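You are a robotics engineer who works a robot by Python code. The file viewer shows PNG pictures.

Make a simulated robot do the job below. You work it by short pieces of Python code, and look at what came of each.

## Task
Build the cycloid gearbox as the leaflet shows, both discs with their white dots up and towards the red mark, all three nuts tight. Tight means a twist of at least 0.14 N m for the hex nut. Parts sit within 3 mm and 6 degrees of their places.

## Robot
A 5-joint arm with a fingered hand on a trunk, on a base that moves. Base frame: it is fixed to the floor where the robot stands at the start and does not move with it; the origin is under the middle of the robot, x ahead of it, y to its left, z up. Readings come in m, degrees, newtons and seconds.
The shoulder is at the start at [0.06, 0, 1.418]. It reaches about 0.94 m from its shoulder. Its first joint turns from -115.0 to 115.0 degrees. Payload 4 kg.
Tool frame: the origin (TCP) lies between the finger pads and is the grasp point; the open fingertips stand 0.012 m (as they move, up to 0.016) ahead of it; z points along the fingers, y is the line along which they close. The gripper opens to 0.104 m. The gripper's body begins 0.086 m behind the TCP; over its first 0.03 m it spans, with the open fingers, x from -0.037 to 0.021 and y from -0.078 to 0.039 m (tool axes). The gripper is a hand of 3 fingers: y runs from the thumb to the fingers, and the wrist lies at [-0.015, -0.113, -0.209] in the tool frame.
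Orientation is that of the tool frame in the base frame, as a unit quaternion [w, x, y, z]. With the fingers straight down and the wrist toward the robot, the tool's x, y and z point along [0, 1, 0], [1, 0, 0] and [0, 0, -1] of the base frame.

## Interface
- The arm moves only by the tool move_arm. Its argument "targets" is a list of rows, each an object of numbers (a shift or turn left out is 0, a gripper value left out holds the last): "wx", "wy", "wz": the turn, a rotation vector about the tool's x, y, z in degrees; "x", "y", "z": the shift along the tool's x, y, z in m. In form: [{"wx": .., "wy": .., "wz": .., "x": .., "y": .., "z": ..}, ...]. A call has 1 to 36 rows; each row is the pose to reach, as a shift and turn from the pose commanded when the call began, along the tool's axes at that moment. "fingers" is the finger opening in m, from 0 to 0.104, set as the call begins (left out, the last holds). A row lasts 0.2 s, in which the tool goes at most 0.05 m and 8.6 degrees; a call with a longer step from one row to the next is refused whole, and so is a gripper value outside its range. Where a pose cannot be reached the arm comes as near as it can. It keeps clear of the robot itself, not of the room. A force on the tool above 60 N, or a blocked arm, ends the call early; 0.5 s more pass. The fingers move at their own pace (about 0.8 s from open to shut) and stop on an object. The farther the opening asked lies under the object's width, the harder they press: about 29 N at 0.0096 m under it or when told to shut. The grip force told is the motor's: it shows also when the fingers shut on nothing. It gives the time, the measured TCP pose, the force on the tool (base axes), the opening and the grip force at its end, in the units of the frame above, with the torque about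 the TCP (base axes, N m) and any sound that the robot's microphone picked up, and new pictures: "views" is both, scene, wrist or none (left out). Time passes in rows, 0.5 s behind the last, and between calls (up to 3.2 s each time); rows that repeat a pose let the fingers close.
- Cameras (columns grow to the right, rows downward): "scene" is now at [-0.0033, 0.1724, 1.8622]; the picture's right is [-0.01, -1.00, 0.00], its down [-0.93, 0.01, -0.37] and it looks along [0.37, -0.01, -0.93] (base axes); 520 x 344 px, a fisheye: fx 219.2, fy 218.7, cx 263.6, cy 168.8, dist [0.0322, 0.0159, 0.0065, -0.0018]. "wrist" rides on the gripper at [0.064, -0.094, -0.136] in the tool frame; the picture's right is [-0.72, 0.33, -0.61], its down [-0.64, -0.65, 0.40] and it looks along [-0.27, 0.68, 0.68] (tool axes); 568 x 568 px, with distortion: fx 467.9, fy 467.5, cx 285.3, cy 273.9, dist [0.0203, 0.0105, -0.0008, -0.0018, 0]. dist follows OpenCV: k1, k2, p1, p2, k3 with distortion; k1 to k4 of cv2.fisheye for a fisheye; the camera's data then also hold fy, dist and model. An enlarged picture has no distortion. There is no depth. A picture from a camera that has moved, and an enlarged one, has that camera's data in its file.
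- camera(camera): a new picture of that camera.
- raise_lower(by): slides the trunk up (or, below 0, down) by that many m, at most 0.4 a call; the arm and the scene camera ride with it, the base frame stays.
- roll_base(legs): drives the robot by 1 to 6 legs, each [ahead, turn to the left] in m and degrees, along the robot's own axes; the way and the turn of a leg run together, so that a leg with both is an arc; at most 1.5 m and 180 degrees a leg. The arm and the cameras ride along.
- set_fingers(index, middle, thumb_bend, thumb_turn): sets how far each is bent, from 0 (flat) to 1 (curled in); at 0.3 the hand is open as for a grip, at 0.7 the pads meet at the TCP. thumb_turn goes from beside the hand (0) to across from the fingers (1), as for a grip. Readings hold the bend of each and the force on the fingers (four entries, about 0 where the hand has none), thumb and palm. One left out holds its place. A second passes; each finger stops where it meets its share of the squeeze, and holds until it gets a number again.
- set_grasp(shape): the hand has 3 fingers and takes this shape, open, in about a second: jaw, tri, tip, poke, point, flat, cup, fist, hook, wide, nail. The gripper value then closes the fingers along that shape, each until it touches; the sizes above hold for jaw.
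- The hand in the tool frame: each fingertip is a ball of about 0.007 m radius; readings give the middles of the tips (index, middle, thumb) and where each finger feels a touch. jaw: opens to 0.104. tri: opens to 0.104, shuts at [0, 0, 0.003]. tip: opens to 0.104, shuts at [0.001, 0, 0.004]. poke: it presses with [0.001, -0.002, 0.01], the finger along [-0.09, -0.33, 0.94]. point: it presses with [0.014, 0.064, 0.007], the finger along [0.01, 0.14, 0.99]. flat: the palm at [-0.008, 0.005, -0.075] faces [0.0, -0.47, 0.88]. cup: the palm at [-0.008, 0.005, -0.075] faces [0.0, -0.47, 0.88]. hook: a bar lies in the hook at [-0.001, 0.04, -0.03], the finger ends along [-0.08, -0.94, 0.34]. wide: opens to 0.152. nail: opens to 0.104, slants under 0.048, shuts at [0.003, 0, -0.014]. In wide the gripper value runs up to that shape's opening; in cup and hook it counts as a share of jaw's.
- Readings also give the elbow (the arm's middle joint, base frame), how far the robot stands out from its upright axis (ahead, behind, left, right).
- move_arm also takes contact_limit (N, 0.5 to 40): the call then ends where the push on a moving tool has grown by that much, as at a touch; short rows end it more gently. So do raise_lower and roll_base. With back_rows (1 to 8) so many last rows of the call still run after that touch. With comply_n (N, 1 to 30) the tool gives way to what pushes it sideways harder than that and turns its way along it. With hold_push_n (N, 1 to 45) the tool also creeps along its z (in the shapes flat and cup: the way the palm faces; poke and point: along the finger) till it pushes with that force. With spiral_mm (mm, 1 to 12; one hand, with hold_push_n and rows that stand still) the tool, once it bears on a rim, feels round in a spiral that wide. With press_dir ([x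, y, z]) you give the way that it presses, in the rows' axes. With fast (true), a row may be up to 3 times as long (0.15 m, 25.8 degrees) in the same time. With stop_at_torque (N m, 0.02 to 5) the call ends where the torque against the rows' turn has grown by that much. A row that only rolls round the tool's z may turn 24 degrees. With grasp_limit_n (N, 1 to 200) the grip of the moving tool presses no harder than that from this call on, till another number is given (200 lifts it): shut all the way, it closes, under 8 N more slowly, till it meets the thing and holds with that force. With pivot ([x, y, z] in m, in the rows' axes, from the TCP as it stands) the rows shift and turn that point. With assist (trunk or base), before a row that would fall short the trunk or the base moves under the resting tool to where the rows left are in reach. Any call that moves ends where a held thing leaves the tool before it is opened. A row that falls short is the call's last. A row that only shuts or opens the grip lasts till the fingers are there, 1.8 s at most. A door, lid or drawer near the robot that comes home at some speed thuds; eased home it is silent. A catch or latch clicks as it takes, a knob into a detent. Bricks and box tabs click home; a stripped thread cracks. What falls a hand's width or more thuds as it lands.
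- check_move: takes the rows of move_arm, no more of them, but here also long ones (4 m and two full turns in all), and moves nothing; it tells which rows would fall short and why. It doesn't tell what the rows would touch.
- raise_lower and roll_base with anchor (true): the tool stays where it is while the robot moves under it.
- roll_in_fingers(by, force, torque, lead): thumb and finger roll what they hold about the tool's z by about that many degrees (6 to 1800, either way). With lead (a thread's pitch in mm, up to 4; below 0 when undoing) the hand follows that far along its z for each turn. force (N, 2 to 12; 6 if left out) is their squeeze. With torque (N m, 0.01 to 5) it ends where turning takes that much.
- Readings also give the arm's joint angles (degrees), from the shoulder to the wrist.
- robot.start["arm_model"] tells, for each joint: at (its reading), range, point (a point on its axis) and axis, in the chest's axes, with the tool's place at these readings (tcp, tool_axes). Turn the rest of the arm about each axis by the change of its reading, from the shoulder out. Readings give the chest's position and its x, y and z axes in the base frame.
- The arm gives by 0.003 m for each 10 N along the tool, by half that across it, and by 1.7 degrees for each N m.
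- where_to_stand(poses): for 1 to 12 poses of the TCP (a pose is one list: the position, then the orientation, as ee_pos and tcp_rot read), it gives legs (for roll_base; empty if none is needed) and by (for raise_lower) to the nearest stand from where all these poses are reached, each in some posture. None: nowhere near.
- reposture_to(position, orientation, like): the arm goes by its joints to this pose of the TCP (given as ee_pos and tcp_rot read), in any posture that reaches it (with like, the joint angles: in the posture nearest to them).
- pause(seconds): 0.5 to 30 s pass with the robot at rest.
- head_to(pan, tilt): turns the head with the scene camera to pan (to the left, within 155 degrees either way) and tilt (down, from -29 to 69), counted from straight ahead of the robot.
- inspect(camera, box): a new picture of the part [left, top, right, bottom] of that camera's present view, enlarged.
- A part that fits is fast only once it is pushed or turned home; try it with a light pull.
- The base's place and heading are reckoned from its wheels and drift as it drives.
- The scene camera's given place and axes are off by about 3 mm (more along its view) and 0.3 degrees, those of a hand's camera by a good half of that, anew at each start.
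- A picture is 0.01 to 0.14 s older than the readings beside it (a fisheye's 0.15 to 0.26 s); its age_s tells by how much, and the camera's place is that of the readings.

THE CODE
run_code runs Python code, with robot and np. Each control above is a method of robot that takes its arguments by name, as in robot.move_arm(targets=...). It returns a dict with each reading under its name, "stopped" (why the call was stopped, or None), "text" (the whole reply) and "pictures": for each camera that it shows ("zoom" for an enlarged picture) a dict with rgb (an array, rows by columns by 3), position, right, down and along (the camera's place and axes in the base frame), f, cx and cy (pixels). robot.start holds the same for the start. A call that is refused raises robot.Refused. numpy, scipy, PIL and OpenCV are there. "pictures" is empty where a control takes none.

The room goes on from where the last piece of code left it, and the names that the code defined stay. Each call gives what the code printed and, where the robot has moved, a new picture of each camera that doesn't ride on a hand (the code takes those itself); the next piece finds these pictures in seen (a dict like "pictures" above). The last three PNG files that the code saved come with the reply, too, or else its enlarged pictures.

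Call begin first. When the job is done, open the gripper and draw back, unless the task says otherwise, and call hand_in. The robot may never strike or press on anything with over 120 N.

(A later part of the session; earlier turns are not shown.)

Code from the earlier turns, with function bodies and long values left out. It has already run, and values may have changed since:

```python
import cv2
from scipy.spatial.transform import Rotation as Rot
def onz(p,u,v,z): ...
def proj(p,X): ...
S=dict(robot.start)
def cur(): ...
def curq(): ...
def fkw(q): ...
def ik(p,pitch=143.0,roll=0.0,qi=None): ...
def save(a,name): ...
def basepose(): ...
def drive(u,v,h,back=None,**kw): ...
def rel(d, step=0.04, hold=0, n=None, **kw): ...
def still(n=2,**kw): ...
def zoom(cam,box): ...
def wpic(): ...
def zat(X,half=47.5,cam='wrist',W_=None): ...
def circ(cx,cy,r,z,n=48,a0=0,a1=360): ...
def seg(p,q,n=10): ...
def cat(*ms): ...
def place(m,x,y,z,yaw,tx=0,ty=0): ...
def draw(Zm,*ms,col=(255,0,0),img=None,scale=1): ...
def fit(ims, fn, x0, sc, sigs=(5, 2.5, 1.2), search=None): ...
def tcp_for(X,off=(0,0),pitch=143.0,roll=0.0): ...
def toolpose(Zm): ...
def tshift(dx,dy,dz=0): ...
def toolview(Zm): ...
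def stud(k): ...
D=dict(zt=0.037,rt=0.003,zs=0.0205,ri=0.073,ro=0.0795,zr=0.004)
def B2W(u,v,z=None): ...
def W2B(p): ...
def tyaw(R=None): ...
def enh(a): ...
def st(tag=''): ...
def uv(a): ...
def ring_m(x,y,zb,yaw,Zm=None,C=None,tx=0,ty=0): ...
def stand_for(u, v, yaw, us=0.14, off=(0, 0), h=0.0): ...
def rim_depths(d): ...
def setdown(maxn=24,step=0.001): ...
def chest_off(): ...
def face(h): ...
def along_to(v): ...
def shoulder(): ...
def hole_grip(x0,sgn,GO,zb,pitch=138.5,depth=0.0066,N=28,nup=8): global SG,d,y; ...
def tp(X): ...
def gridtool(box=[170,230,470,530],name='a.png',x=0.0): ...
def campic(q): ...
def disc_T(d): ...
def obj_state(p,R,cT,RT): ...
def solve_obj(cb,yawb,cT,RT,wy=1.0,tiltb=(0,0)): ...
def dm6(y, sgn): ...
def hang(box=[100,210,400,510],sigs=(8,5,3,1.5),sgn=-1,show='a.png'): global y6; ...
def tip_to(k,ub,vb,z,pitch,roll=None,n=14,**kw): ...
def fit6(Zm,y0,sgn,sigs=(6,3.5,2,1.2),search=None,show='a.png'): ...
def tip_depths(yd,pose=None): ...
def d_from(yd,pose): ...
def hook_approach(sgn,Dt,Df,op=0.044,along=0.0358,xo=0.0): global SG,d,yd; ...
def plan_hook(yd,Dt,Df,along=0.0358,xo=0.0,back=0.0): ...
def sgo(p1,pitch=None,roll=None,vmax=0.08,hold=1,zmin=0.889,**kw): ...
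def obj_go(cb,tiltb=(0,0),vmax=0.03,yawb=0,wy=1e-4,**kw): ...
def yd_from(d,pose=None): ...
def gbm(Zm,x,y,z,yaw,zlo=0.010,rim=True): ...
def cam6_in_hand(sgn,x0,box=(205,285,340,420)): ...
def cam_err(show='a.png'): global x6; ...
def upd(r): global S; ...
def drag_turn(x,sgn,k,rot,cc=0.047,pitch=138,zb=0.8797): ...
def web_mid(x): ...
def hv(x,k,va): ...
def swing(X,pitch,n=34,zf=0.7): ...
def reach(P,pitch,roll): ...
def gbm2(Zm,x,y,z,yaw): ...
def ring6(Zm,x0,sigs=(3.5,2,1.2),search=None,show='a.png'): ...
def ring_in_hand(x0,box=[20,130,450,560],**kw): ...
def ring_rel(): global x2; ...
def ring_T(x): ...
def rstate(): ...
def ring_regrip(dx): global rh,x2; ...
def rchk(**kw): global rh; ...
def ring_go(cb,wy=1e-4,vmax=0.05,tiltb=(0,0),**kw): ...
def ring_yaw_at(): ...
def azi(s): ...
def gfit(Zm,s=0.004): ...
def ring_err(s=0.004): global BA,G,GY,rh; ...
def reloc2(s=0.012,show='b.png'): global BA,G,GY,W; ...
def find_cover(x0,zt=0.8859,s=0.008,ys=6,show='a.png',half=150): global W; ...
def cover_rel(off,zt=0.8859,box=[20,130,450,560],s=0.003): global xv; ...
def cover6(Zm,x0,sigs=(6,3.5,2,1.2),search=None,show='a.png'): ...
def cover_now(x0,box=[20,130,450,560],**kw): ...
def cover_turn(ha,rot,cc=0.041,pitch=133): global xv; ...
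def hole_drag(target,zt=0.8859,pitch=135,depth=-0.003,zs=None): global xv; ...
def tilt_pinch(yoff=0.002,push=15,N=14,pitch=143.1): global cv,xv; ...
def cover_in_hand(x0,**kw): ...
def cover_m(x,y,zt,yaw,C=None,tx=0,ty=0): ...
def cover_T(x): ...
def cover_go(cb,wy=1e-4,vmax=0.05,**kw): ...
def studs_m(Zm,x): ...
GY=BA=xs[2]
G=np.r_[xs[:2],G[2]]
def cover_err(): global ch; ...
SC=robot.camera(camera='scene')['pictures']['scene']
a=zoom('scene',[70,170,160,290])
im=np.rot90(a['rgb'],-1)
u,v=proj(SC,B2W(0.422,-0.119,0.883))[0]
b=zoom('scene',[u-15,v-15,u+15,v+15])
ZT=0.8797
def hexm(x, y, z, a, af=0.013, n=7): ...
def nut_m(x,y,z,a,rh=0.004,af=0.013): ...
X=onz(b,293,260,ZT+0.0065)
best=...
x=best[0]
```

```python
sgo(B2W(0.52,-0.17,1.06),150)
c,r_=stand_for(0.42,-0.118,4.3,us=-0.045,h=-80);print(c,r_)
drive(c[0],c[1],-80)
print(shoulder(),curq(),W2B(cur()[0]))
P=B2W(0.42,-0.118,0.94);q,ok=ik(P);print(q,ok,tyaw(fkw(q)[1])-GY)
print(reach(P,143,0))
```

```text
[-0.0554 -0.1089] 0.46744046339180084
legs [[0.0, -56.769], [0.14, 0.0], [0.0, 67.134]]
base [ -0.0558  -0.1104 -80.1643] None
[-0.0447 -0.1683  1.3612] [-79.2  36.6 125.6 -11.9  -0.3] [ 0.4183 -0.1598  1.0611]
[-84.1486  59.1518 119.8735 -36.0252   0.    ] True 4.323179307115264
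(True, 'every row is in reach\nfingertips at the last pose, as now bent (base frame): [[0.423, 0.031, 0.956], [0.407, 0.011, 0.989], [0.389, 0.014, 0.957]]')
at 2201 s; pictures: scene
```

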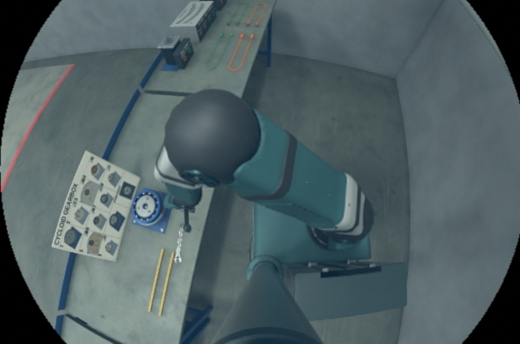

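```python
sgo(B2W(0.585,-0.16,1.04),152)
reloc2(s=0.012)
print(G,GY,basepose(),shoulder())
sgo(B2W(0.42,-0.118,0.97),143,0)
sgo(B2W(0.42,-0.118,0.92),143,0)
W=wpic();save(W['rgb'],'a.png');st()
```

```text
reloc [-0.0123 -0.9265] -0.09235120465179136 0.23763702260378022
[0.6261 0.0832 0.9297] 21.271928332161075 [ -0.0555  -0.1107 -80.0719] [-0.0441 -0.1684  1.3612]
 z 0.9203 mF None op 0.0231 gf 0.0 ff [0.0, 0.1, 0.0, 0.0, 0.1] touch None tips [[0.0016, 0.0185, -0.0129], [0.0021, -0.0195, -0.0145]]
at 2210 s; pictures: scene, b.png, a.png
```

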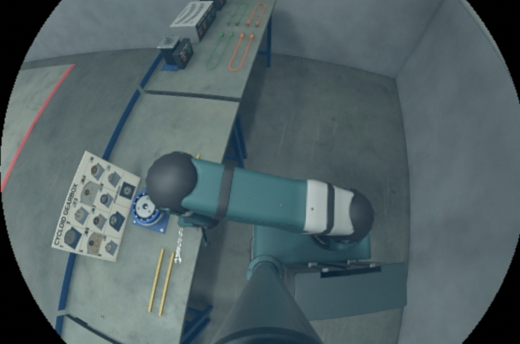

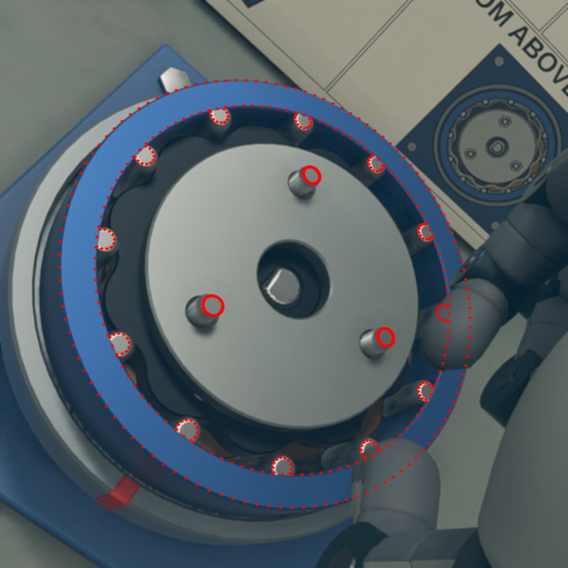

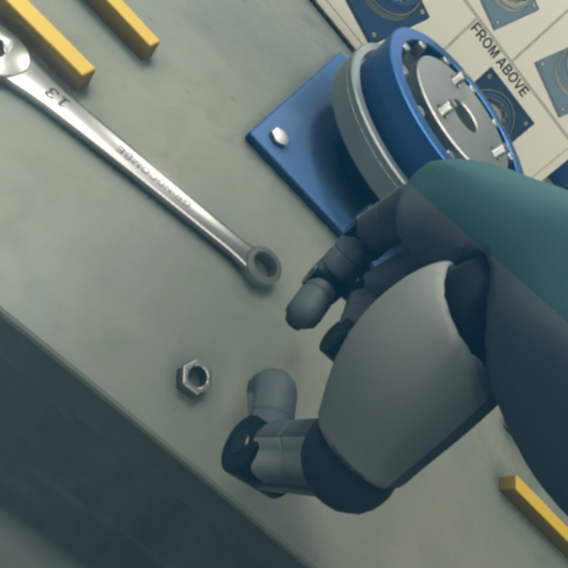

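```python
def fitnut(X0,z,a0=None,half=40,show='b.png',free=False,s=0.004):
    global W,ZN
    W=wpic();Zm=zat(np.r_[X0[:2],z],half);ZN=Zm;best=None
    g=np.arange(-s,s+1e-6,0.001)
    for a in ([a0] if a0 is not None else [GY+k for k in (0,15,30,45)]):
        if free: x,sc=fit(Zm,lambda x:nut_m(x[0],x[1],z,x[2],x[3],x[4]),[X0[0],X0[1],a,0.0043,0.0127],[0.0005,0.0005,5,0.0003,0.0003],search=[g,g])
        else: x,sc=fit(Zm,lambda x:nut_m(x[0],x[1],z,x[2],0.0042,0.0128),[X0[0],X0[1],a],[0.0005,0.0005,5],search=[g,g])
        if best is None or sc>best[1]: best=(x,sc)
    x,sc=best
    m=nut_m(x[0],x[1],z,x[2],*(x[3:] if free else (0.0042,0.0128)))
    save(draw(Zm,m),show)
    p,R=cur();t=R.T@(np.r_[x[:2],z]-p)
    print('nut bench',W2B(x[:2]),'flat',round((x[2]-GY+30)%60-30,1),'rel.tool yaw',round((x[2]-tyaw()+30)%60-30,1),'tool mm',t*1000,'score',round(sc,3),x[3:])
    return x,t
X=onz(W,196,377,ZT+0.0065)
x,t=fitnut(X,ZT+0.0065,free=True)
print(S['fingertips'])
```

```text
nut bench [ 0.4156 -0.107 ] flat 4.8 rel.tool yaw 0.5 tool mm [11.4    -2.2451 34.1354] score 0.255 [0.0043 0.0124]
[[0.0016, 0.0185, -0.0129], [-0.0087, -0.0039, -0.0468], [0.0021, -0.0195, -0.0145]]
at 2210 s; pictures: b.png
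```

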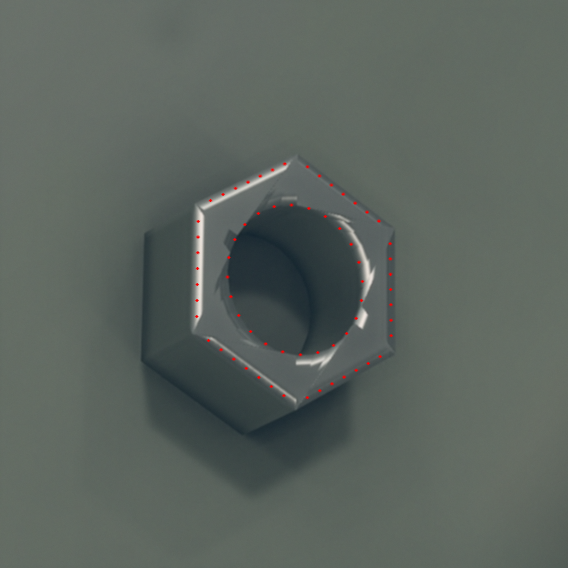

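```python
Z1=ZN;x1=x.copy()
P=tcp_for(np.r_[x[:2],0.893],(0.0023,-0.0005));sgo(P,143,0,zmin=0.88,vmax=0.04)
x,t=fitnut(x,ZT+0.0065,a0=x[2],free=True);Z2=ZN
def nut3(Zm,x,y,zt,a,h=0.0065,af=0.013,rh=0.0042):
    o=np.array(Zm['position']);d=o[:2]-[x,y];ms=[hexm(x,y,zt-0.0002,a,af-0.0004),circ(x,y,rh,zt,24)]
    R=af/2/np.cos(np.radians(30))
    vis=[uv(a+60*k)@d>0.01 for k in range(6)]
    for k in range(6):
        p0=np.array([x,y])+R*uv(a+60*k-30);p1=np.array([x,y])+R*uv(a+60*k+30)
        if vis[k]:
            ms.append(seg(np.r_[p0*.88+p1*.12,zt-h],np.r_[p0*.12+p1*.88,zt-h],7))
            if not vis[(k-1)%6]: ms.append(seg(np.r_[p0,zt-h+0.0007],np.r_[p0,zt-0.0007],6))
            if not vis[(k+1)%6]: ms.append(seg(np.r_[p1,zt-h+0.0007],np.r_[p1,zt-0.0007],6))
    return cat(*ms)
y,sc=fit([Z1,Z2],lambda y:nut3(Z2,*y),[x[0],x[1],ZT+0.0065,x[2],0.0065,0.013],[0.0005,0.0005,0.0005,3,0.0005,0.0003],sigs=(4,2,1.2))
print(y,sc,W2B(y[:2]))
save(np.hstack([draw(Z1,nut3(Z1,*y)),draw(Z2,nut3(Z2,*y))]),'b.png');save(W['rgb'],'a.png')
```

```text
nut bench [ 0.413  -0.1057] flat 4.1 rel.tool yaw -1.6 tool mm [ 4.6924 -1.9773  7.697 ] score 0.189 [0.0044 0.0127]
[ 0.3966  0.0284  0.8853 25.756   0.0065  0.0133] 0.11689201599844048 [ 0.4138 -0.1061]
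at 2212 s; pictures: scene, b.png, a.png
```

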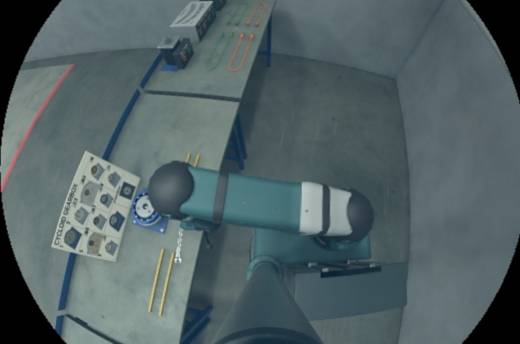

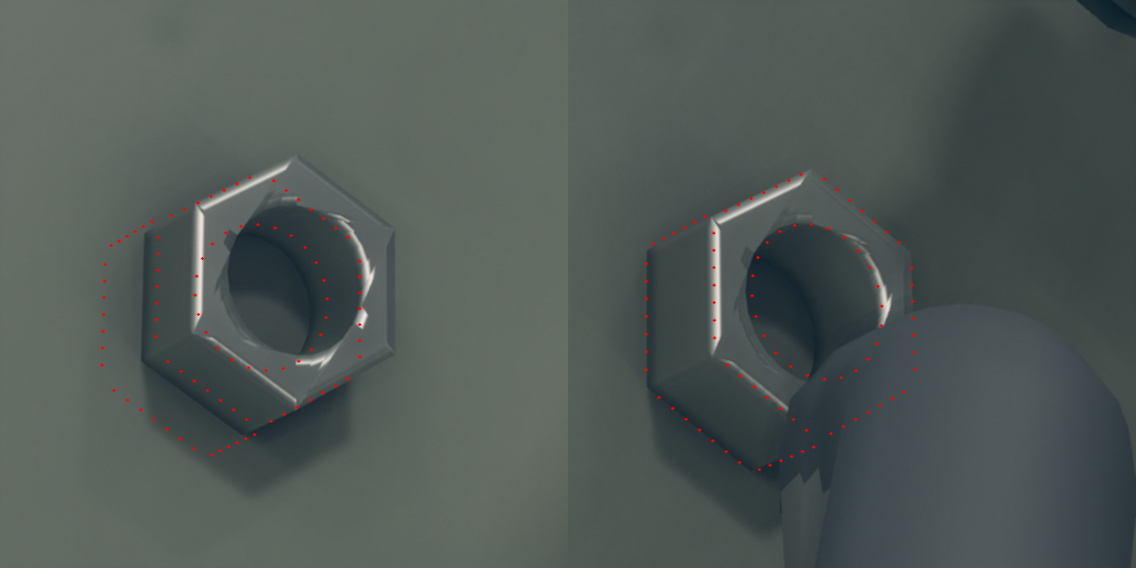

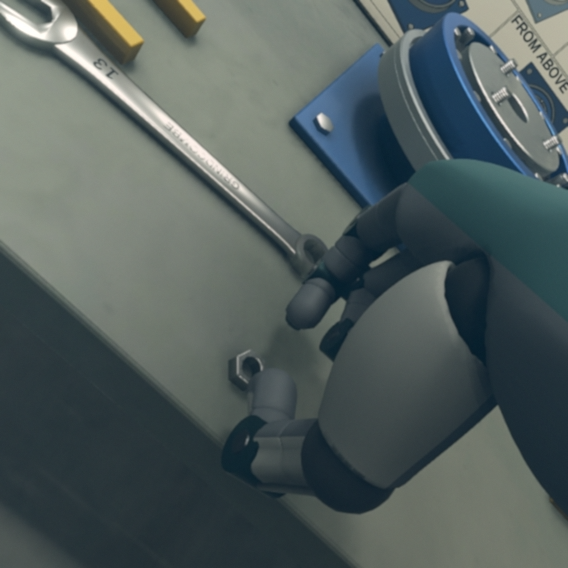

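```python
rel(tshift(t[0]-0.0023,t[1]+0.0005,-0.008),hold=1)
x,t=fitnut(x,ZT+0.0065,a0=x[2]);st()
r=rel([0,0,-0.016],n=8,contact_limit=3.2);st();print(r['stopped'])
still(3);st()
x,t=fitnut(x,ZT+0.0065,a0=x[2],half=60);save(W['rgb'],'a.png')
```

```text
nut bench [ 0.4143 -0.1072] flat 4.4 rel.tool yaw -1.3 tool mm [ 0.6722 -0.2664 -1.4003] score 0.195 []
 z 0.8848 mF None op 0.0231 gf 0.0 ff [0.0, 0.0, 0.1, 0.1, 0.0] touch None tips [[0.0016, 0.0185, -0.0129], [0.0021, -0.0195, -0.0145]]
STOP stopped in row 8: the force on the tool changed by as much as was asked; the commanded pose now lies on the row's line, as far along as the tool got
 z 0.8726 mF None op 0.0235 gf 0.0 ff [1.7, 0.1, 0.0, 0.0, 0.0] touch [[0.0057, 0.0152, -0.0065], None, None] tips [[0.0016, 0.0185, -0.0129], [0.0024, -0.0202, -0.0149]]
stopped in row 8: the force on the tool changed by as much as was asked; the commanded pose now lies on the row's line, as far along as the tool got
 z 0.8727 mF [0.46, -0.19, 2.0] op 0.0235 gf 0.0 ff [1.8, 0.0, 0.1, 0.1, 0.0] touch [[0.0059, 0.0151, -0.007], None, None] tips [[0.0016, 0.0185, -0.0129], [0.0024, -0.0202, -0.0149]]
nut bench [ 0.4145 -0.1075] flat 4.3 rel.tool yaw -1.4 tool mm [ -1.0493  -0.134  -13.4987] score 0.3 []
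at 2216 s; pictures: scene, b.png, a.png
```

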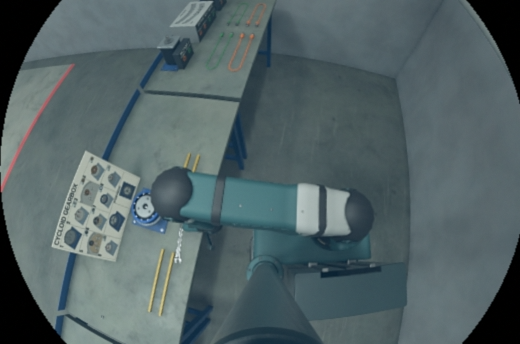

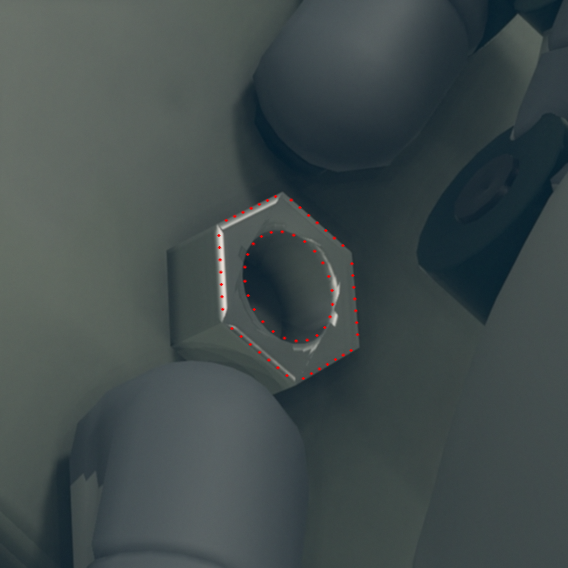

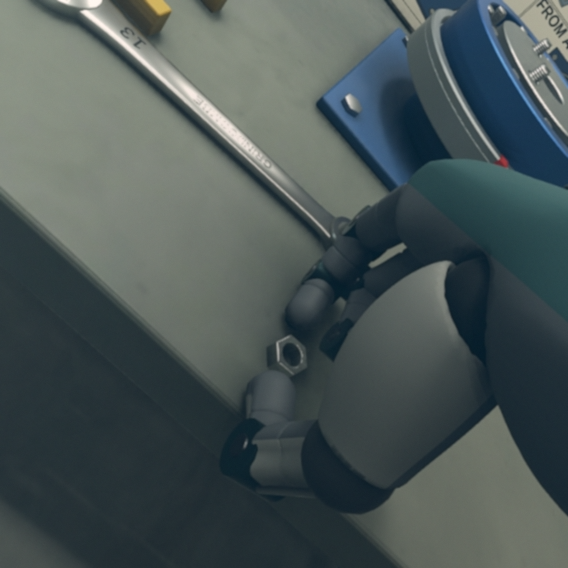

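```python
def tipdraw(Zm,img=None):
    T=toolview(Zm);im=Zm['rgb'].copy() if img is None else img
    for k in (0,2):
        f=np.array(S['fingertips'][k])*[1,-1,-1];u=proj(T,f)[0];r_=T['f']*0.007/np.linalg.norm(f-T['position'])
        cv2.circle(im,(int(u[0]),int(u[1])),int(r_),(0,255,255),1,cv2.LINE_AA);cv2.circle(im,(int(u[0]),int(u[1])),2,(0,255,255),-1)
    return im
def nut_tool(zt,x0=(0.002,0,0),half=60,show='b.png',s=0.004,free=False):
    # nut in the level tool frame; zt = tool z of its top face
    global W,ZN
    W=wpic();TW=toolview(W);u,v=proj(TW,[x0[0],-x0[1],-zt])[0]
    Zm=zoom('wrist',[u-half,v-half,u+half,v+half]);T=toolview(Zm);ZN=Zm;g=np.arange(-s,s+1e-6,0.001)
    fn=lambda y:nut3(T,y[0],-y[1],-zt,90+y[2])
    best=max((fit(T,fn,[x0[0],x0[1],x0[2]+da],[0.0005,0.0005,5],search=[g,g]) for da in ((0,) if not free else (0,20,40))),key=lambda b:b[1])
    y,sc=best;y[2]=(y[2]+30)%60-30
    save(tipdraw(Zm,draw(T,fn(y))),show);print('nut in tool mm',y[:2]*1000,'rel yaw',round(y[2],1),'score',round(sc,3));return y
rel([0,0,0.003],hold=1)
rel(tshift(-0.003,0.0003,0),hold=1)
r=rel([0,0,-0.006],n=4,contact_limit=3.2);still(2);st()
y=nut_tool(-0.0135)
```

```text
STOP stopped in row 4: the force on the tool changed by as much as was asked; the commanded pose now lies on the row's line, as far along as the tool got
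 z 0.8729 mF [0.13, -0.39, 1.29] op 0.0233 gf 0.0 ff [0.9, 0.0, 0.0, 0.0, 0.0] touch [[0.0059, 0.0142, -0.0066], None, None] tips [[0.002, 0.02, -0.0139], [0.0024, -0.0202, -0.0149]]
nut in tool mm [3.1699 0.0266] rel yaw -1.2 score 0.227
at 2219 s; pictures: scene, b.png
```

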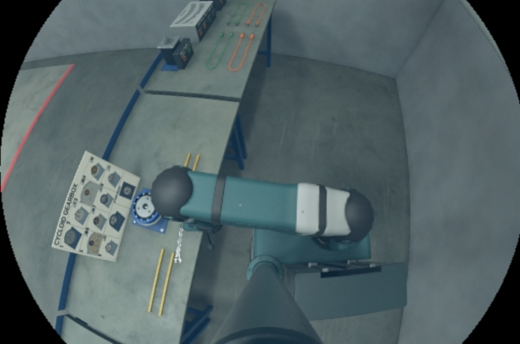

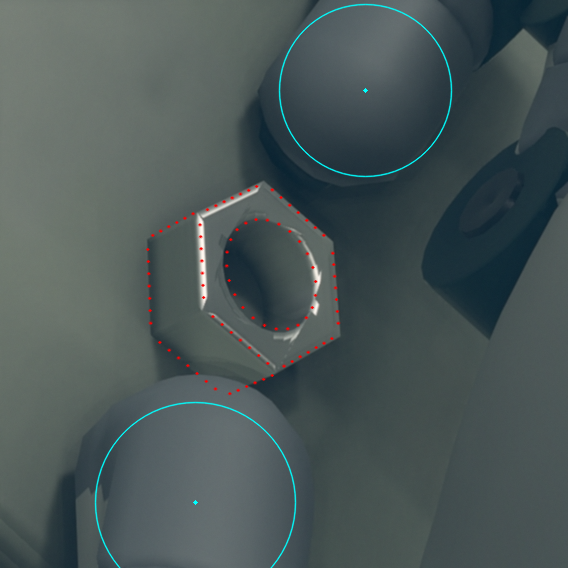

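```python
r=still(8,fingers=0.0,grasp_limit_n=5,hold_push_n=3);st();print(r['stopped'])
y=nut_tool(-0.0135,show='a.png')
r=rel([0,0,0.024],n=4,hold=1);st()
y=nut_tool(-0.0135)
```

```text
z 0.8728 mF [-0.72, -0.25, 3.6] op 0.0084 gf 4.9 ff [6.8, 0.0, 0.0, 0.0, 6.3] touch [[0.002, 0.0054, -0.01], None, [0.0014, -0.0088, -0.0107]] tips [[0.0031, 0.0102, -0.0141], [0.0029, -0.0135, -0.0159]]
None
nut in tool mm [ 3.862  -1.8862] rel yaw -0.3 score 0.138
 z 0.8951 mF None op 0.0079 gf 4.8 ff [4.3, 0.0, 0.0, 0.0, 4.2] touch [[0.0008, 0.0047, -0.0109], None, [0.0024, -0.0084, -0.0123]] tips [[0.0043, 0.0099, -0.0126], [0.0019, -0.0143, -0.0145]]
nut in tool mm [ 4.0034 -3.3784] rel yaw 0.3 score 0.093
at 2224 s; pictures: scene, a.png, b.png
```

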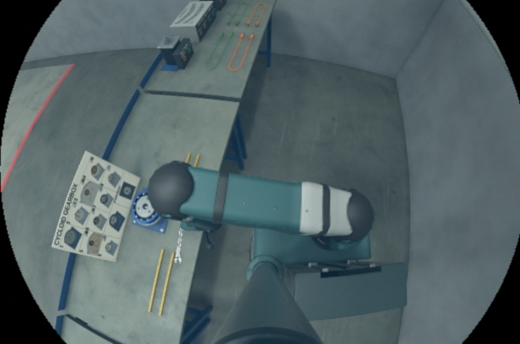

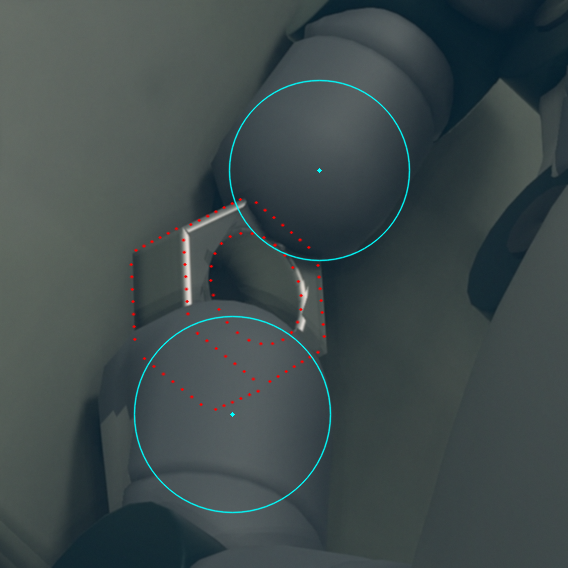

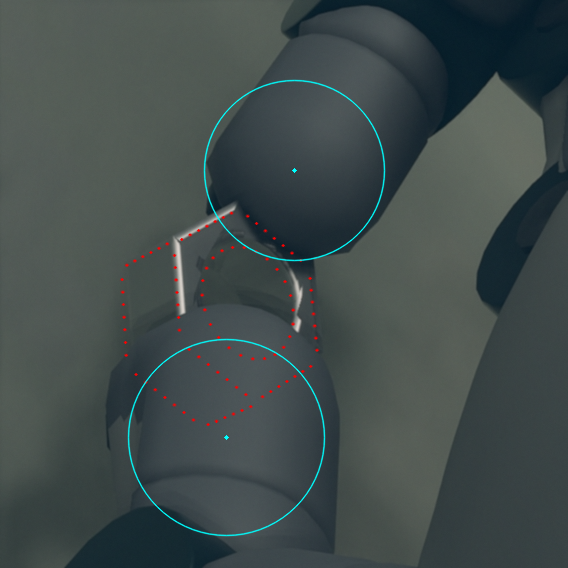

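```python
W=wpic();TW=toolview(W);u,v=proj(TW,[0.004,0.003,0.011])[0]
Zm=zoom('wrist',[u-35,v-35,u+35,v+35]);T=toolview(Zm)
save(cv2.resize(enh(Zm['rgb']),None,fx=1.8,fy=1.8,interpolation=cv2.INTER_CUBIC),'a.png');save(W['rgb'],'c.png');still(2);st()
```

```text
z 0.8951 mF [0.16, -0.14, 0.38] op 0.0079 gf 4.7 ff [4.3, 0.1, 0.0, 0.0, 4.1] touch [[0.0015, 0.0048, -0.0105], None, [0.0022, -0.0086, -0.0119]] tips [[0.0043, 0.0099, -0.0126], [0.0019, -0.0143, -0.0145]]
at 2224 s; pictures: scene, a.png, c.png
```

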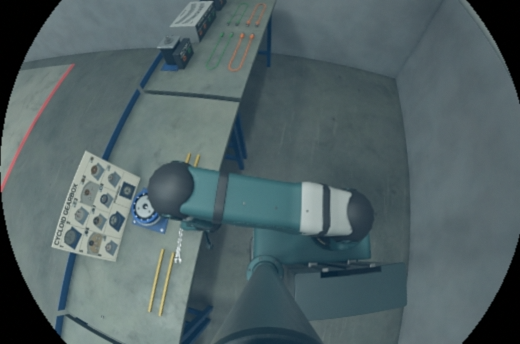

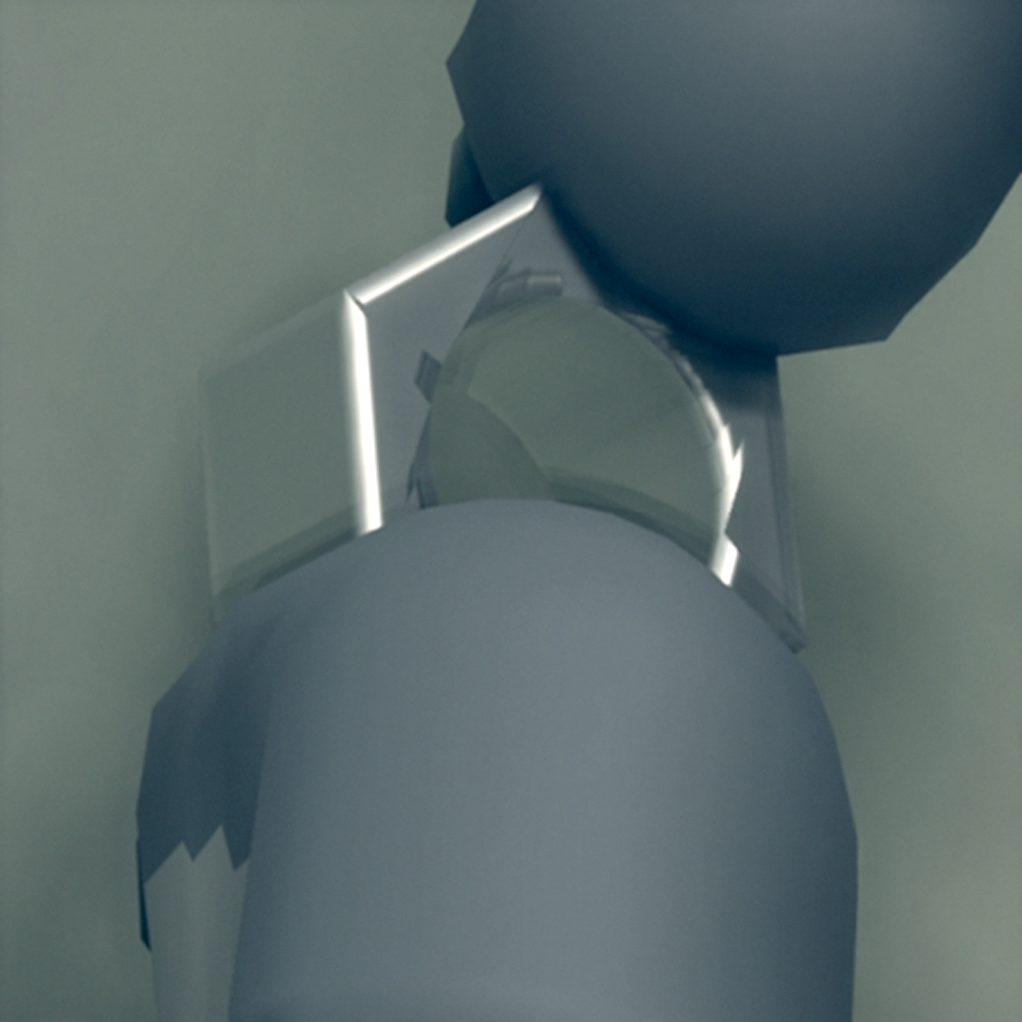

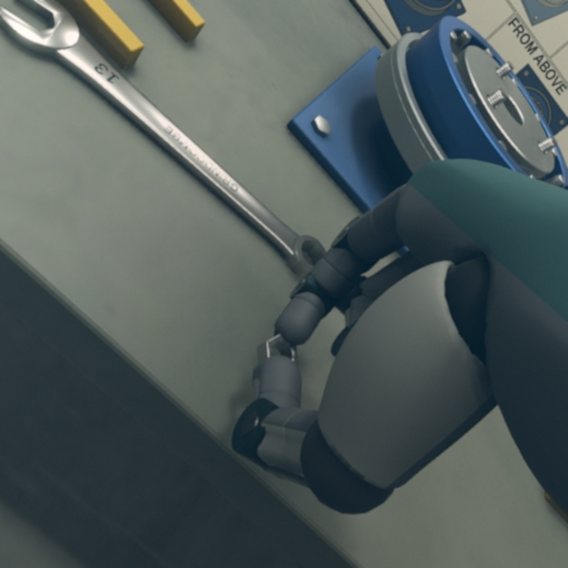

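```python
def nut6(T,y,mask=None):
    # y: x,y,z of the nut's middle in the level tool frame (x,-y,-z), yaw, tx, ty
    R=Rot.from_rotvec(np.radians([y[4],y[5],0])).as_matrix()
    o=R.T@(np.array(T['position'])-y[:3])
    m=nut3({'position':o},0,0,0.00325,90+y[3])
    P,Tn=m[0]@R.T+y[:3],m[1]@R.T
    if mask is not None: P,Tn=P[mask],Tn[mask]
    return P,Tn
def tipmask(T,m,rt=0.0088,ri=0.0078):
    uvp=proj(T,m[0]);keep=np.ones(len(uvp),bool)
    for k,rr in ((0,ri),(2,rt)):
        f=np.array(S['fingertips'][k])*[1,-1,-1];u=proj(T,f)[0];r_=T['f']*rr/np.linalg.norm(f-T['position'])
        keep&=np.linalg.norm(uvp-u,axis=1)>r_
    return keep
def held(y0=None,half=40,show='a.png',fixz=None,free=False):
    global W,ZN
    y0=np.array([0.0035,0.0022,0.0095,0,0,0]) if y0 is None else np.array(y0,float)
    W=wpic();TW=toolview(W);u,v=proj(TW,y0[:3])[0];Zm=zoom('wrist',[u-half,v-half,u+half,v+half]);ZN=Zm;T=toolview(Zm)
    g=np.arange(-0.003,0.0031,0.0005)
    best=None
    for da in ((0,) if not free else (0,-20,20)):
        y1=y0+[0,0,0,da,0,0];mk=tipmask(T,nut6(T,y1))
        def fn(y):
            m=nut6(T,y);return m if len(m[0])!=len(mk) else (m[0][mk],m[1][mk])
        a,sc=fit(T,lambda a:fn(np.r_[a[0],a[1],y1[2],a[2],0,0]),[y1[0],y1[1],y1[3]],[0.0005,0.0005,4],search=[g,g])
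        y2=np.r_[a[0],a[1],y1[2],a[2],0,0];mk=tipmask(T,nut6(T,y2))
        a,sc2=fit(T,lambda a:fn(np.r_[a[0],a[1],y1[2],a[2:]]),[a[0],a[1],a[2],0,0],[0.0003,0.0003,3,3,3],sigs=(3,1.5))
        y3=np.r_[a[0],a[1],y1[2],a[2:]]
        if best is None or sc2>best[0]: best=(sc2,sc,y2,y3,fn(y3))
    sc2,sc,y2,y3,m=best
    save(tipdraw(Zm,draw(dict(T,rgb=enh(T['rgb'])),m)),show)
    print('level fit: tool x,y mm',y2[0]*1000,-y2[1]*1000,'yaw',y2[3],sc,'| tilt fit',y3[0]*1000,-y3[1]*1000,y3[3:],sc2)
    return y3
yh=held([0.0035,0.0022,0.009,0,0,0])
```

```text
level fit: tool x,y mm 3.271787386776675 -1.5025985596435718 yaw 0.3682475708457815 0.17963876087501354 | tilt fit 3.2990958022351835 -1.31905014706706 [ 1.7884 -0.8452  0.1104] 0.19045307153061897
at 2224 s; pictures: a.png
```

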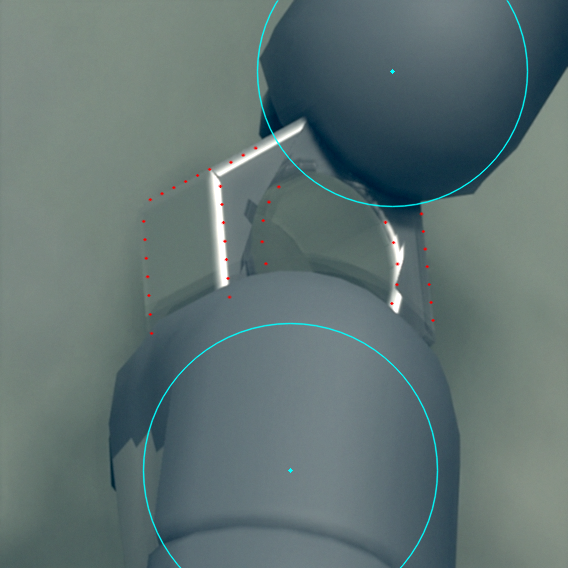

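```python
NO=np.array([0.0035,-0.0019,-0.0063])
p=cur()[0];sgo(np.r_[p[:2],1.0],143,0)
P=tcp_for(np.r_[stud(0),G[2]+0.037+0.035],NO);sgo(P,143,0,vmax=0.1)
P=tcp_for(np.r_[stud(0),G[2]+0.037+0.012],NO);sgo(P,143,0,vmax=0.04)
st();W=wpic();save(W['rgb'],'a.png')
```

```text
 z 0.9717 mF None op 0.0078 gf 4.6 ff [4.0, 0.0, 0.1, 0.0, 4.0] touch [[0.0008, 0.0055, -0.0097], None, [0.0011, -0.007, -0.0103]] tips [[0.0043, 0.0099, -0.0126], [0.0019, -0.0143, -0.0145]]
at 2233 s; pictures: scene, a.png
```

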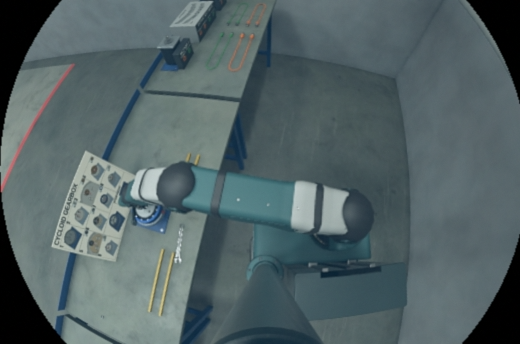

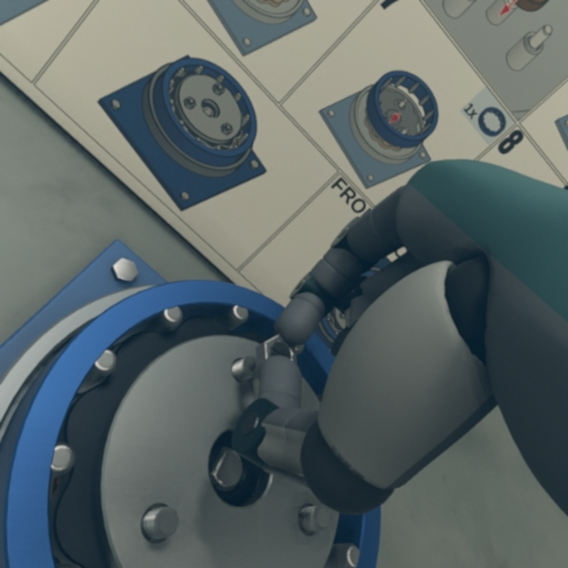

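```python
def gb_m(y,parts='rs'):
    # y: x,y,z (floor z0), yaw, tx, ty
    ms=[]
    if 'r' in parts: ms.append(ring_m(0,0,0,-0.3))
    if 's' in parts: ms+=[circ(*(0.034*uv(a)),D['rt'],D['zt'],40) for a in (30,150,270)]
    if 'c' in parts: ms+=[circ(0,0,0.04735+k,0.0295-k,100) for k in (0,0.00065)]
    return place(cat(*ms),y[0],y[1],y[2],y[3],y[4],y[5])
FL=np.diag([1.,-1,-1])
def gb_tool(box=(0,200,368,567),show='b.png',parts='rs',s=0.003):
    global W,ZG
    W=wpic();Zm=zoom('wrist',box);ZG=Zm;T=toolview(Zm);p,R=toolpose(Zm)
    c=FL@R.T@(G-p);Rg=FL@R.T@Rot.from_euler('z',GY,degrees=True).as_matrix()
    yaw=np.degrees(np.arctan2(Rg[1,0],Rg[0,0]));tl=np.degrees(Rot.from_matrix(Rg@Rot.from_euler('z',-yaw,degrees=True).as_matrix()).as_rotvec())
    y0=np.r_[c,yaw,tl[:2]];g=np.arange(-s,s+1e-6,0.001)
    y,sc=fit(T,lambda y:gb_m(y,parts),y0,[5e-4,5e-4,5e-4,0.4,0.4,0.4],sigs=(4,2.5,1.5,1.0),search=[g,g,g[::2]])
    save(draw(dict(T,rgb=enh(T['rgb'])),gb_m(y,parts)),show)
    Rm=Rot.from_rotvec(np.radians([y[4],y[5],0])).as_matrix()@Rot.from_euler('z',y[3],degrees=True).as_matrix()
    tops=[FL@(y[:3]+Rm@np.r_[0.034*uv(a),D['zt']]) for a in (30,150,270)]
    print('gb fit',round(sc,3),'d',(y-y0)*[1e3,1e3,1e3,1,1,1],'tilt',y[4:],'stud tops (tool mm)',[np.round(t*1000,1).tolist() for t in tops])
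    return y,tops
yg,tops=gb_tool();yg,tops=gb_tool(parts='rsc',show='c.png')
yh=held([0.0035,0.0019,0.0095,0,0,0])
```

```text
gb fit 0.109 d [-0.2169 -0.3089 -2.9978 -0.1166 -0.4518  0.1783] tilt [-0.3177  0.2254] stud tops (tool mm) [[3.6, -0.8, 6.4], [6.0, -59.7, 6.7], [-46.2, -32.3, 6.4]]
gb fit 0.124 d [-0.3906 -0.6443 -3.3826 -0.2392 -0.6818  0.6967] tilt [-0.5477  0.7437] stud tops (tool mm) [[3.7, -0.6, 6.8], [6.2, -59.4, 7.4], [-46.0, -32.2, 6.5]]
level fit: tool x,y mm 3.9929949294839435 -2.7022840164828974 yaw 1.30416085169046 0.1999492508531637 | tilt fit 3.7922240814623915 -2.5888246573993334 [-0.1831  0.3896  2.6873] 0.28335517098064383
at 2233 s; pictures: b.png, c.png, a.png
```

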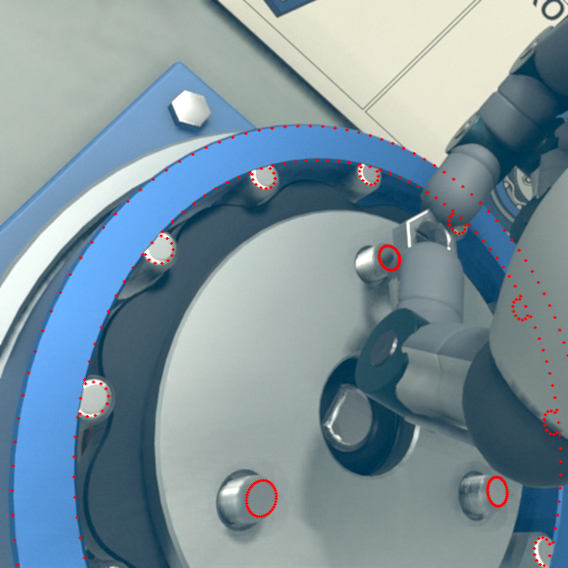

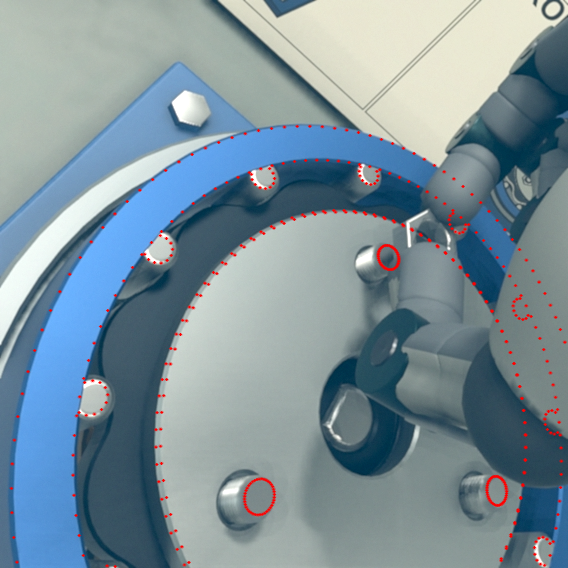

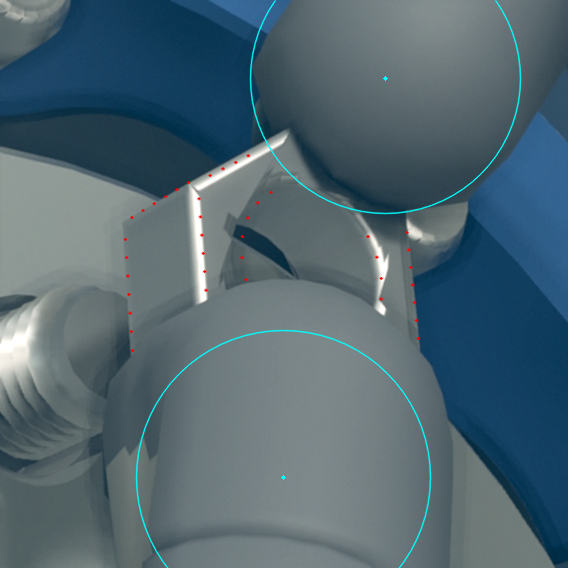

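```python
print(toolpose(W)[0]-cur()[0])
rel(tshift(0.0,0.0015,-0.009),n=3,hold=2);st()
yg,tops=gb_tool()
yh=held([0.0035,0.0022,0.009,0,0,0],half=45)
```

```text
[ 0.0005  0.0018 -0.0014]
 z 0.9633 mF [0.24, -0.24, -0.14] op 0.0078 gf 5.3 ff [4.1, 0.0, 0.0, 0.0, 4.0] touch [[0.0014, 0.0053, -0.009], None, [0.0008, -0.0074, -0.0104]] tips [[0.0043, 0.0099, -0.0126], [0.0019, -0.0143, -0.0145]]
gb fit 0.095 d [-1.7719 -1.3529 -0.4702 -0.1733 -0.2021  0.1842] tilt [-0.009   0.1137] stud tops (tool mm) [[3.8, -2.1, -1.9], [6.2, -60.9, -1.9], [-46.0, -33.6, -2.0]]
level fit: tool x,y mm 4.298204857062527 -2.7033241655924996 yaw 1.5625625709113338 0.15045808623284596 | tilt fit 3.9540423386827266 -2.486138399474444 [1.3866 0.7241 3.7069] 0.2030763641068091
at 2234 s; pictures: scene, b.png, a.png
```

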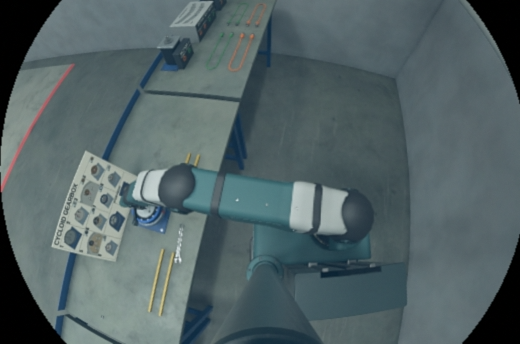

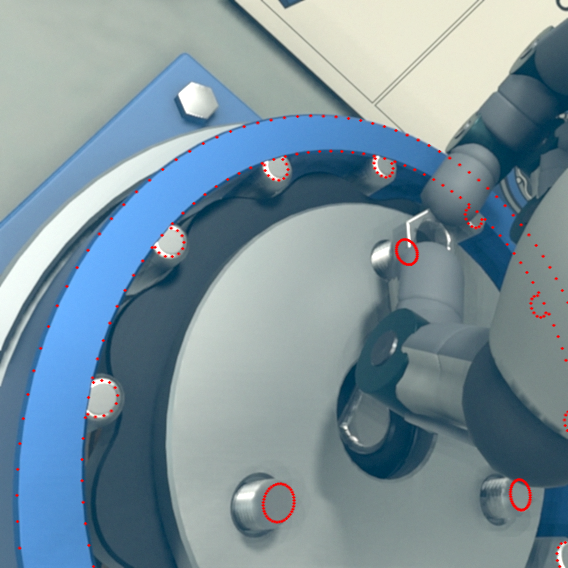

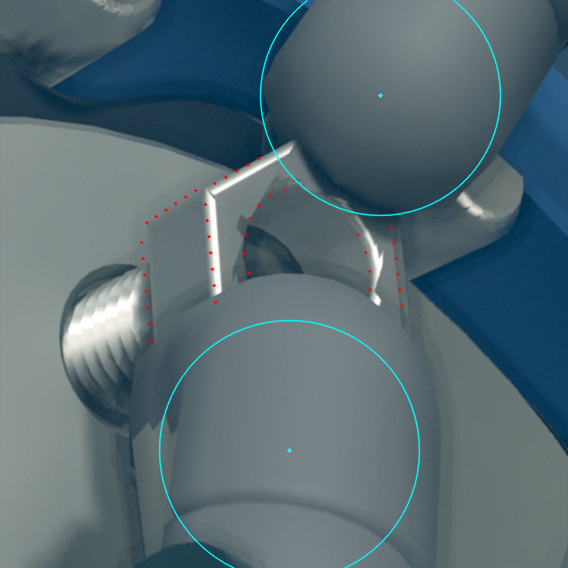

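```python
still(4);F0=np.array(S['mean force']);print(F0)
rel([0,0,-0.002],hold=3);st()
for i in range(6):
    rel([0,0,-0.001],hold=3);st();dF=np.array(S['mean force'])-F0
    if dF[2]>1.2: break
yg,tops=gb_tool()
yh=held([0.0035,0.0022,0.0095,0,0,0],half=45)
```

```text
[-0.02 -0.02 -0.2 ]
 z 0.9623 mF [0.01, -0.17, 1.73] op 0.0079 gf 4.9 ff [4.6, 0.1, 0.1, 0.0, 4.9] touch [[0.0004, 0.0051, -0.0103], None, [0.0013, -0.0088, -0.0113]] tips [[0.0043, 0.0099, -0.0126], [0.0019, -0.0143, -0.0145]]
 z 0.9621 mF [-0.27, -0.38, 2.91] op 0.008 gf 5.0 ff [4.9, 0.0, 0.1, 0.0, 5.9] touch [[0.0011, 0.0048, -0.0104], None, [0.0017, -0.008, -0.0104]] tips [[0.0043, 0.0099, -0.0126], [0.0019, -0.0126, -0.0155]]
gb fit 0.095 d [-1.22   -0.3689 -0.8894  0.0241 -0.5258  0.1951] tilt [-0.3209  0.1775] stud tops (tool mm) [[3.6, -2.7, -3.9], [5.8, -61.6, -3.5], [-46.3, -34.1, -3.8]]
level fit: tool x,y mm 3.747089452798987 -2.161320576480551 yaw 2.1404833275128547 0.17720251867429962 | tilt fit 3.4844451768007456 -2.1958902227402417 [-1.6209  0.6397  2.5885] 0.23259976091094106
at 2236 s; pictures: scene, b.png, a.png
```

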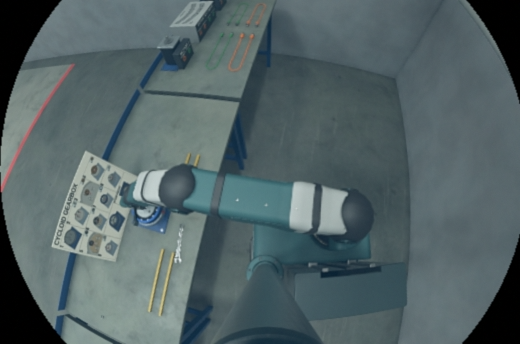

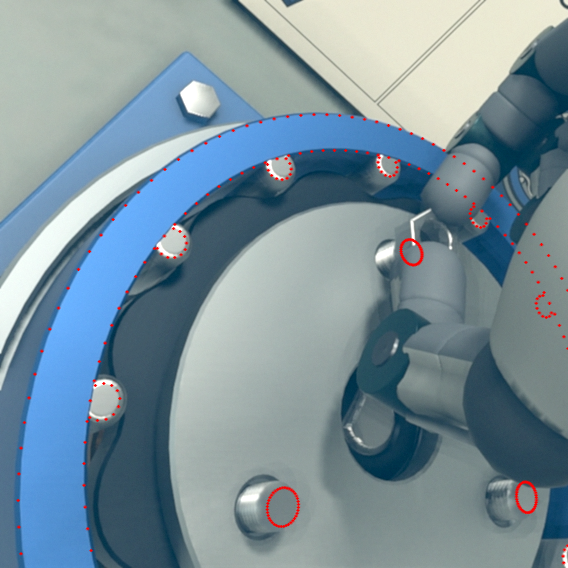

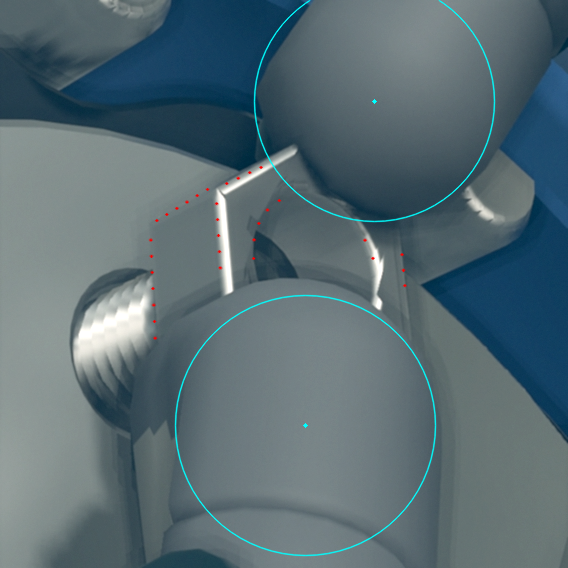

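```python
def Ft():
    R=cur()[1];return R.T@(np.array(S['mean force'])-F0)
def nut_px(show=None):
    global W
    import io,contextlib
    with contextlib.redirect_stdout(io.StringIO()):
        yg,tops=gb_tool(show='b.png',s=0.002);yh=held([0.0035,0.0022,0.0095,0,0,0],half=45,show=show or 'a.png')
    return np.round(tops[KS]*1000,1),np.round([yh[0]*1000,-yh[1]*1000,*yh[3:]],1)
KS=0
d=np.array([0.48,-0.88])*0.0007
for i in range(4):
    rel(tshift(*d,0),hold=4);print(i,'F tool',np.round(Ft(),2),'ff',S['finger forces'][0],S['finger forces'][4],*nut_px())
    if np.hypot(*Ft()[:2])>2: break
```

```text
0 F tool [-0.35 -0.31 -3.33] ff 4.9 5.9 [ 3.6 -2.7 -3.8] [ 3.5 -2.2 -1.4  0.7  2.5]
1 F tool [-0.84 -0.99 -1.36] ff 4.5 6.0 [ 2.9 -1.4 -4.4] [ 4.8 -4.9  2.4  1.6 -0.4]
2 F tool [-0.9   1.69 -2.76] ff 6.5 5.4 [ 3.  -1.4 -4.4] [ 5.  -4.8  2.5  1.3 -0.2]
3 F tool [-0.83  4.77 -1.6 ] ff 7.8 3.2 [ 2.9 -0.8 -4.2] [ 5.  -4.3  2.3  2.1  0.3]
at 2241 s; pictures: scene, b.png, a.png
```

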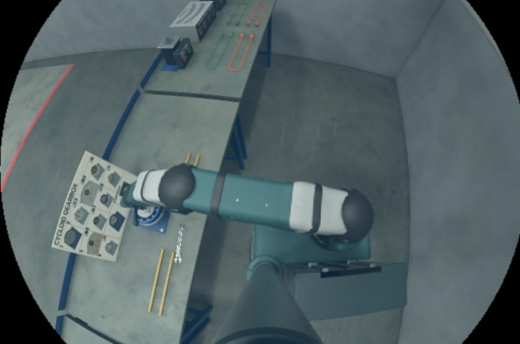

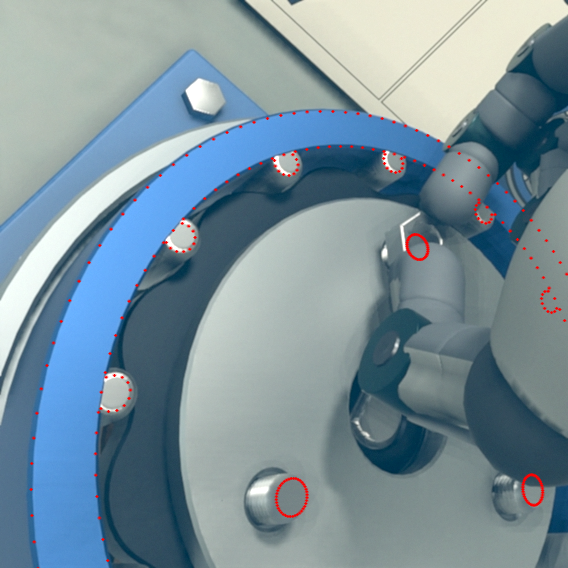

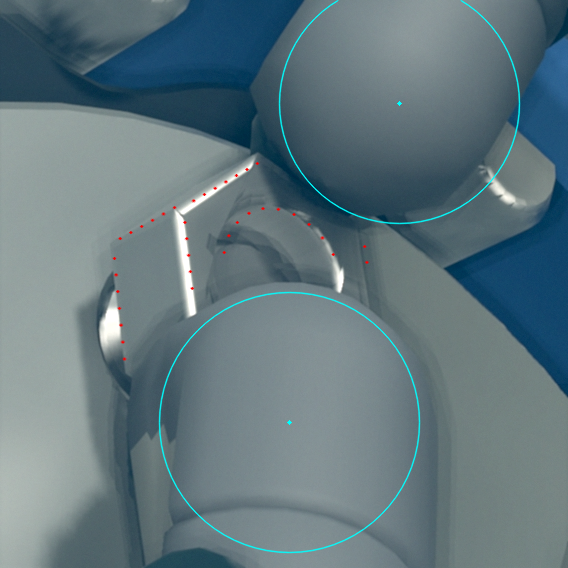

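```python
rel(tshift(*(-d*1.5),0),hold=4);print(np.round(Ft(),2))
still(5,fingers=0.023);st()
yg,tops=gb_tool()
W=wpic();TW=toolview(W);u,v=proj(TW,FL@tops[0])[0];Zm=zoom('wrist',[u-45,v-45,u+45,v+45]);T=toolview(Zm)
c=FL@tops[0]
best=max((fit(T,lambda a:nut3(T,c[0]+a[0]*0.835,c[1]-a[0]*0.55,c[2]+a[1],90+a[2]),[0,0.004,a0],[0.0003,0.0005,4],search=[[0],np.arange(-0.004,0.0041,0.0005)]) for a0 in (0,20,40)),key=lambda b:b[1]);a=best[0];print(best)
save(tipdraw(Zm,draw(dict(T,rgb=enh(T['rgb'])),nut3(T,c[0]+a[0]*0.835,c[1]-a[0]*0.55,c[2]+a[1],90+a[2]))),'a.png')
```

```text
[-0.43  0.79 -2.94]
 z 0.9601 mF [0.05, 0.1, 0.9] op 0.0235 gf 0.1 ff [0.0, 0.0, 0.1, 0.0, 0.0] touch None tips [[0.0023, 0.0191, -0.0143], [0.0019, -0.0195, -0.0151]]
gb fit 0.103 d [-1.7691  0.6131 -0.297  -0.1595  0.286  -0.2142] tilt [ 0.4225 -0.2752] stud tops (tool mm) [[3.8, -0.8, -5.2], [6.2, -59.6, -5.6], [-45.9, -32.3, -5.2]]
(array([-0.0004,  0.0033,  4.6291]), np.float64(0.17204762348087282))
at 2244 s; pictures: scene, b.png, a.png
```

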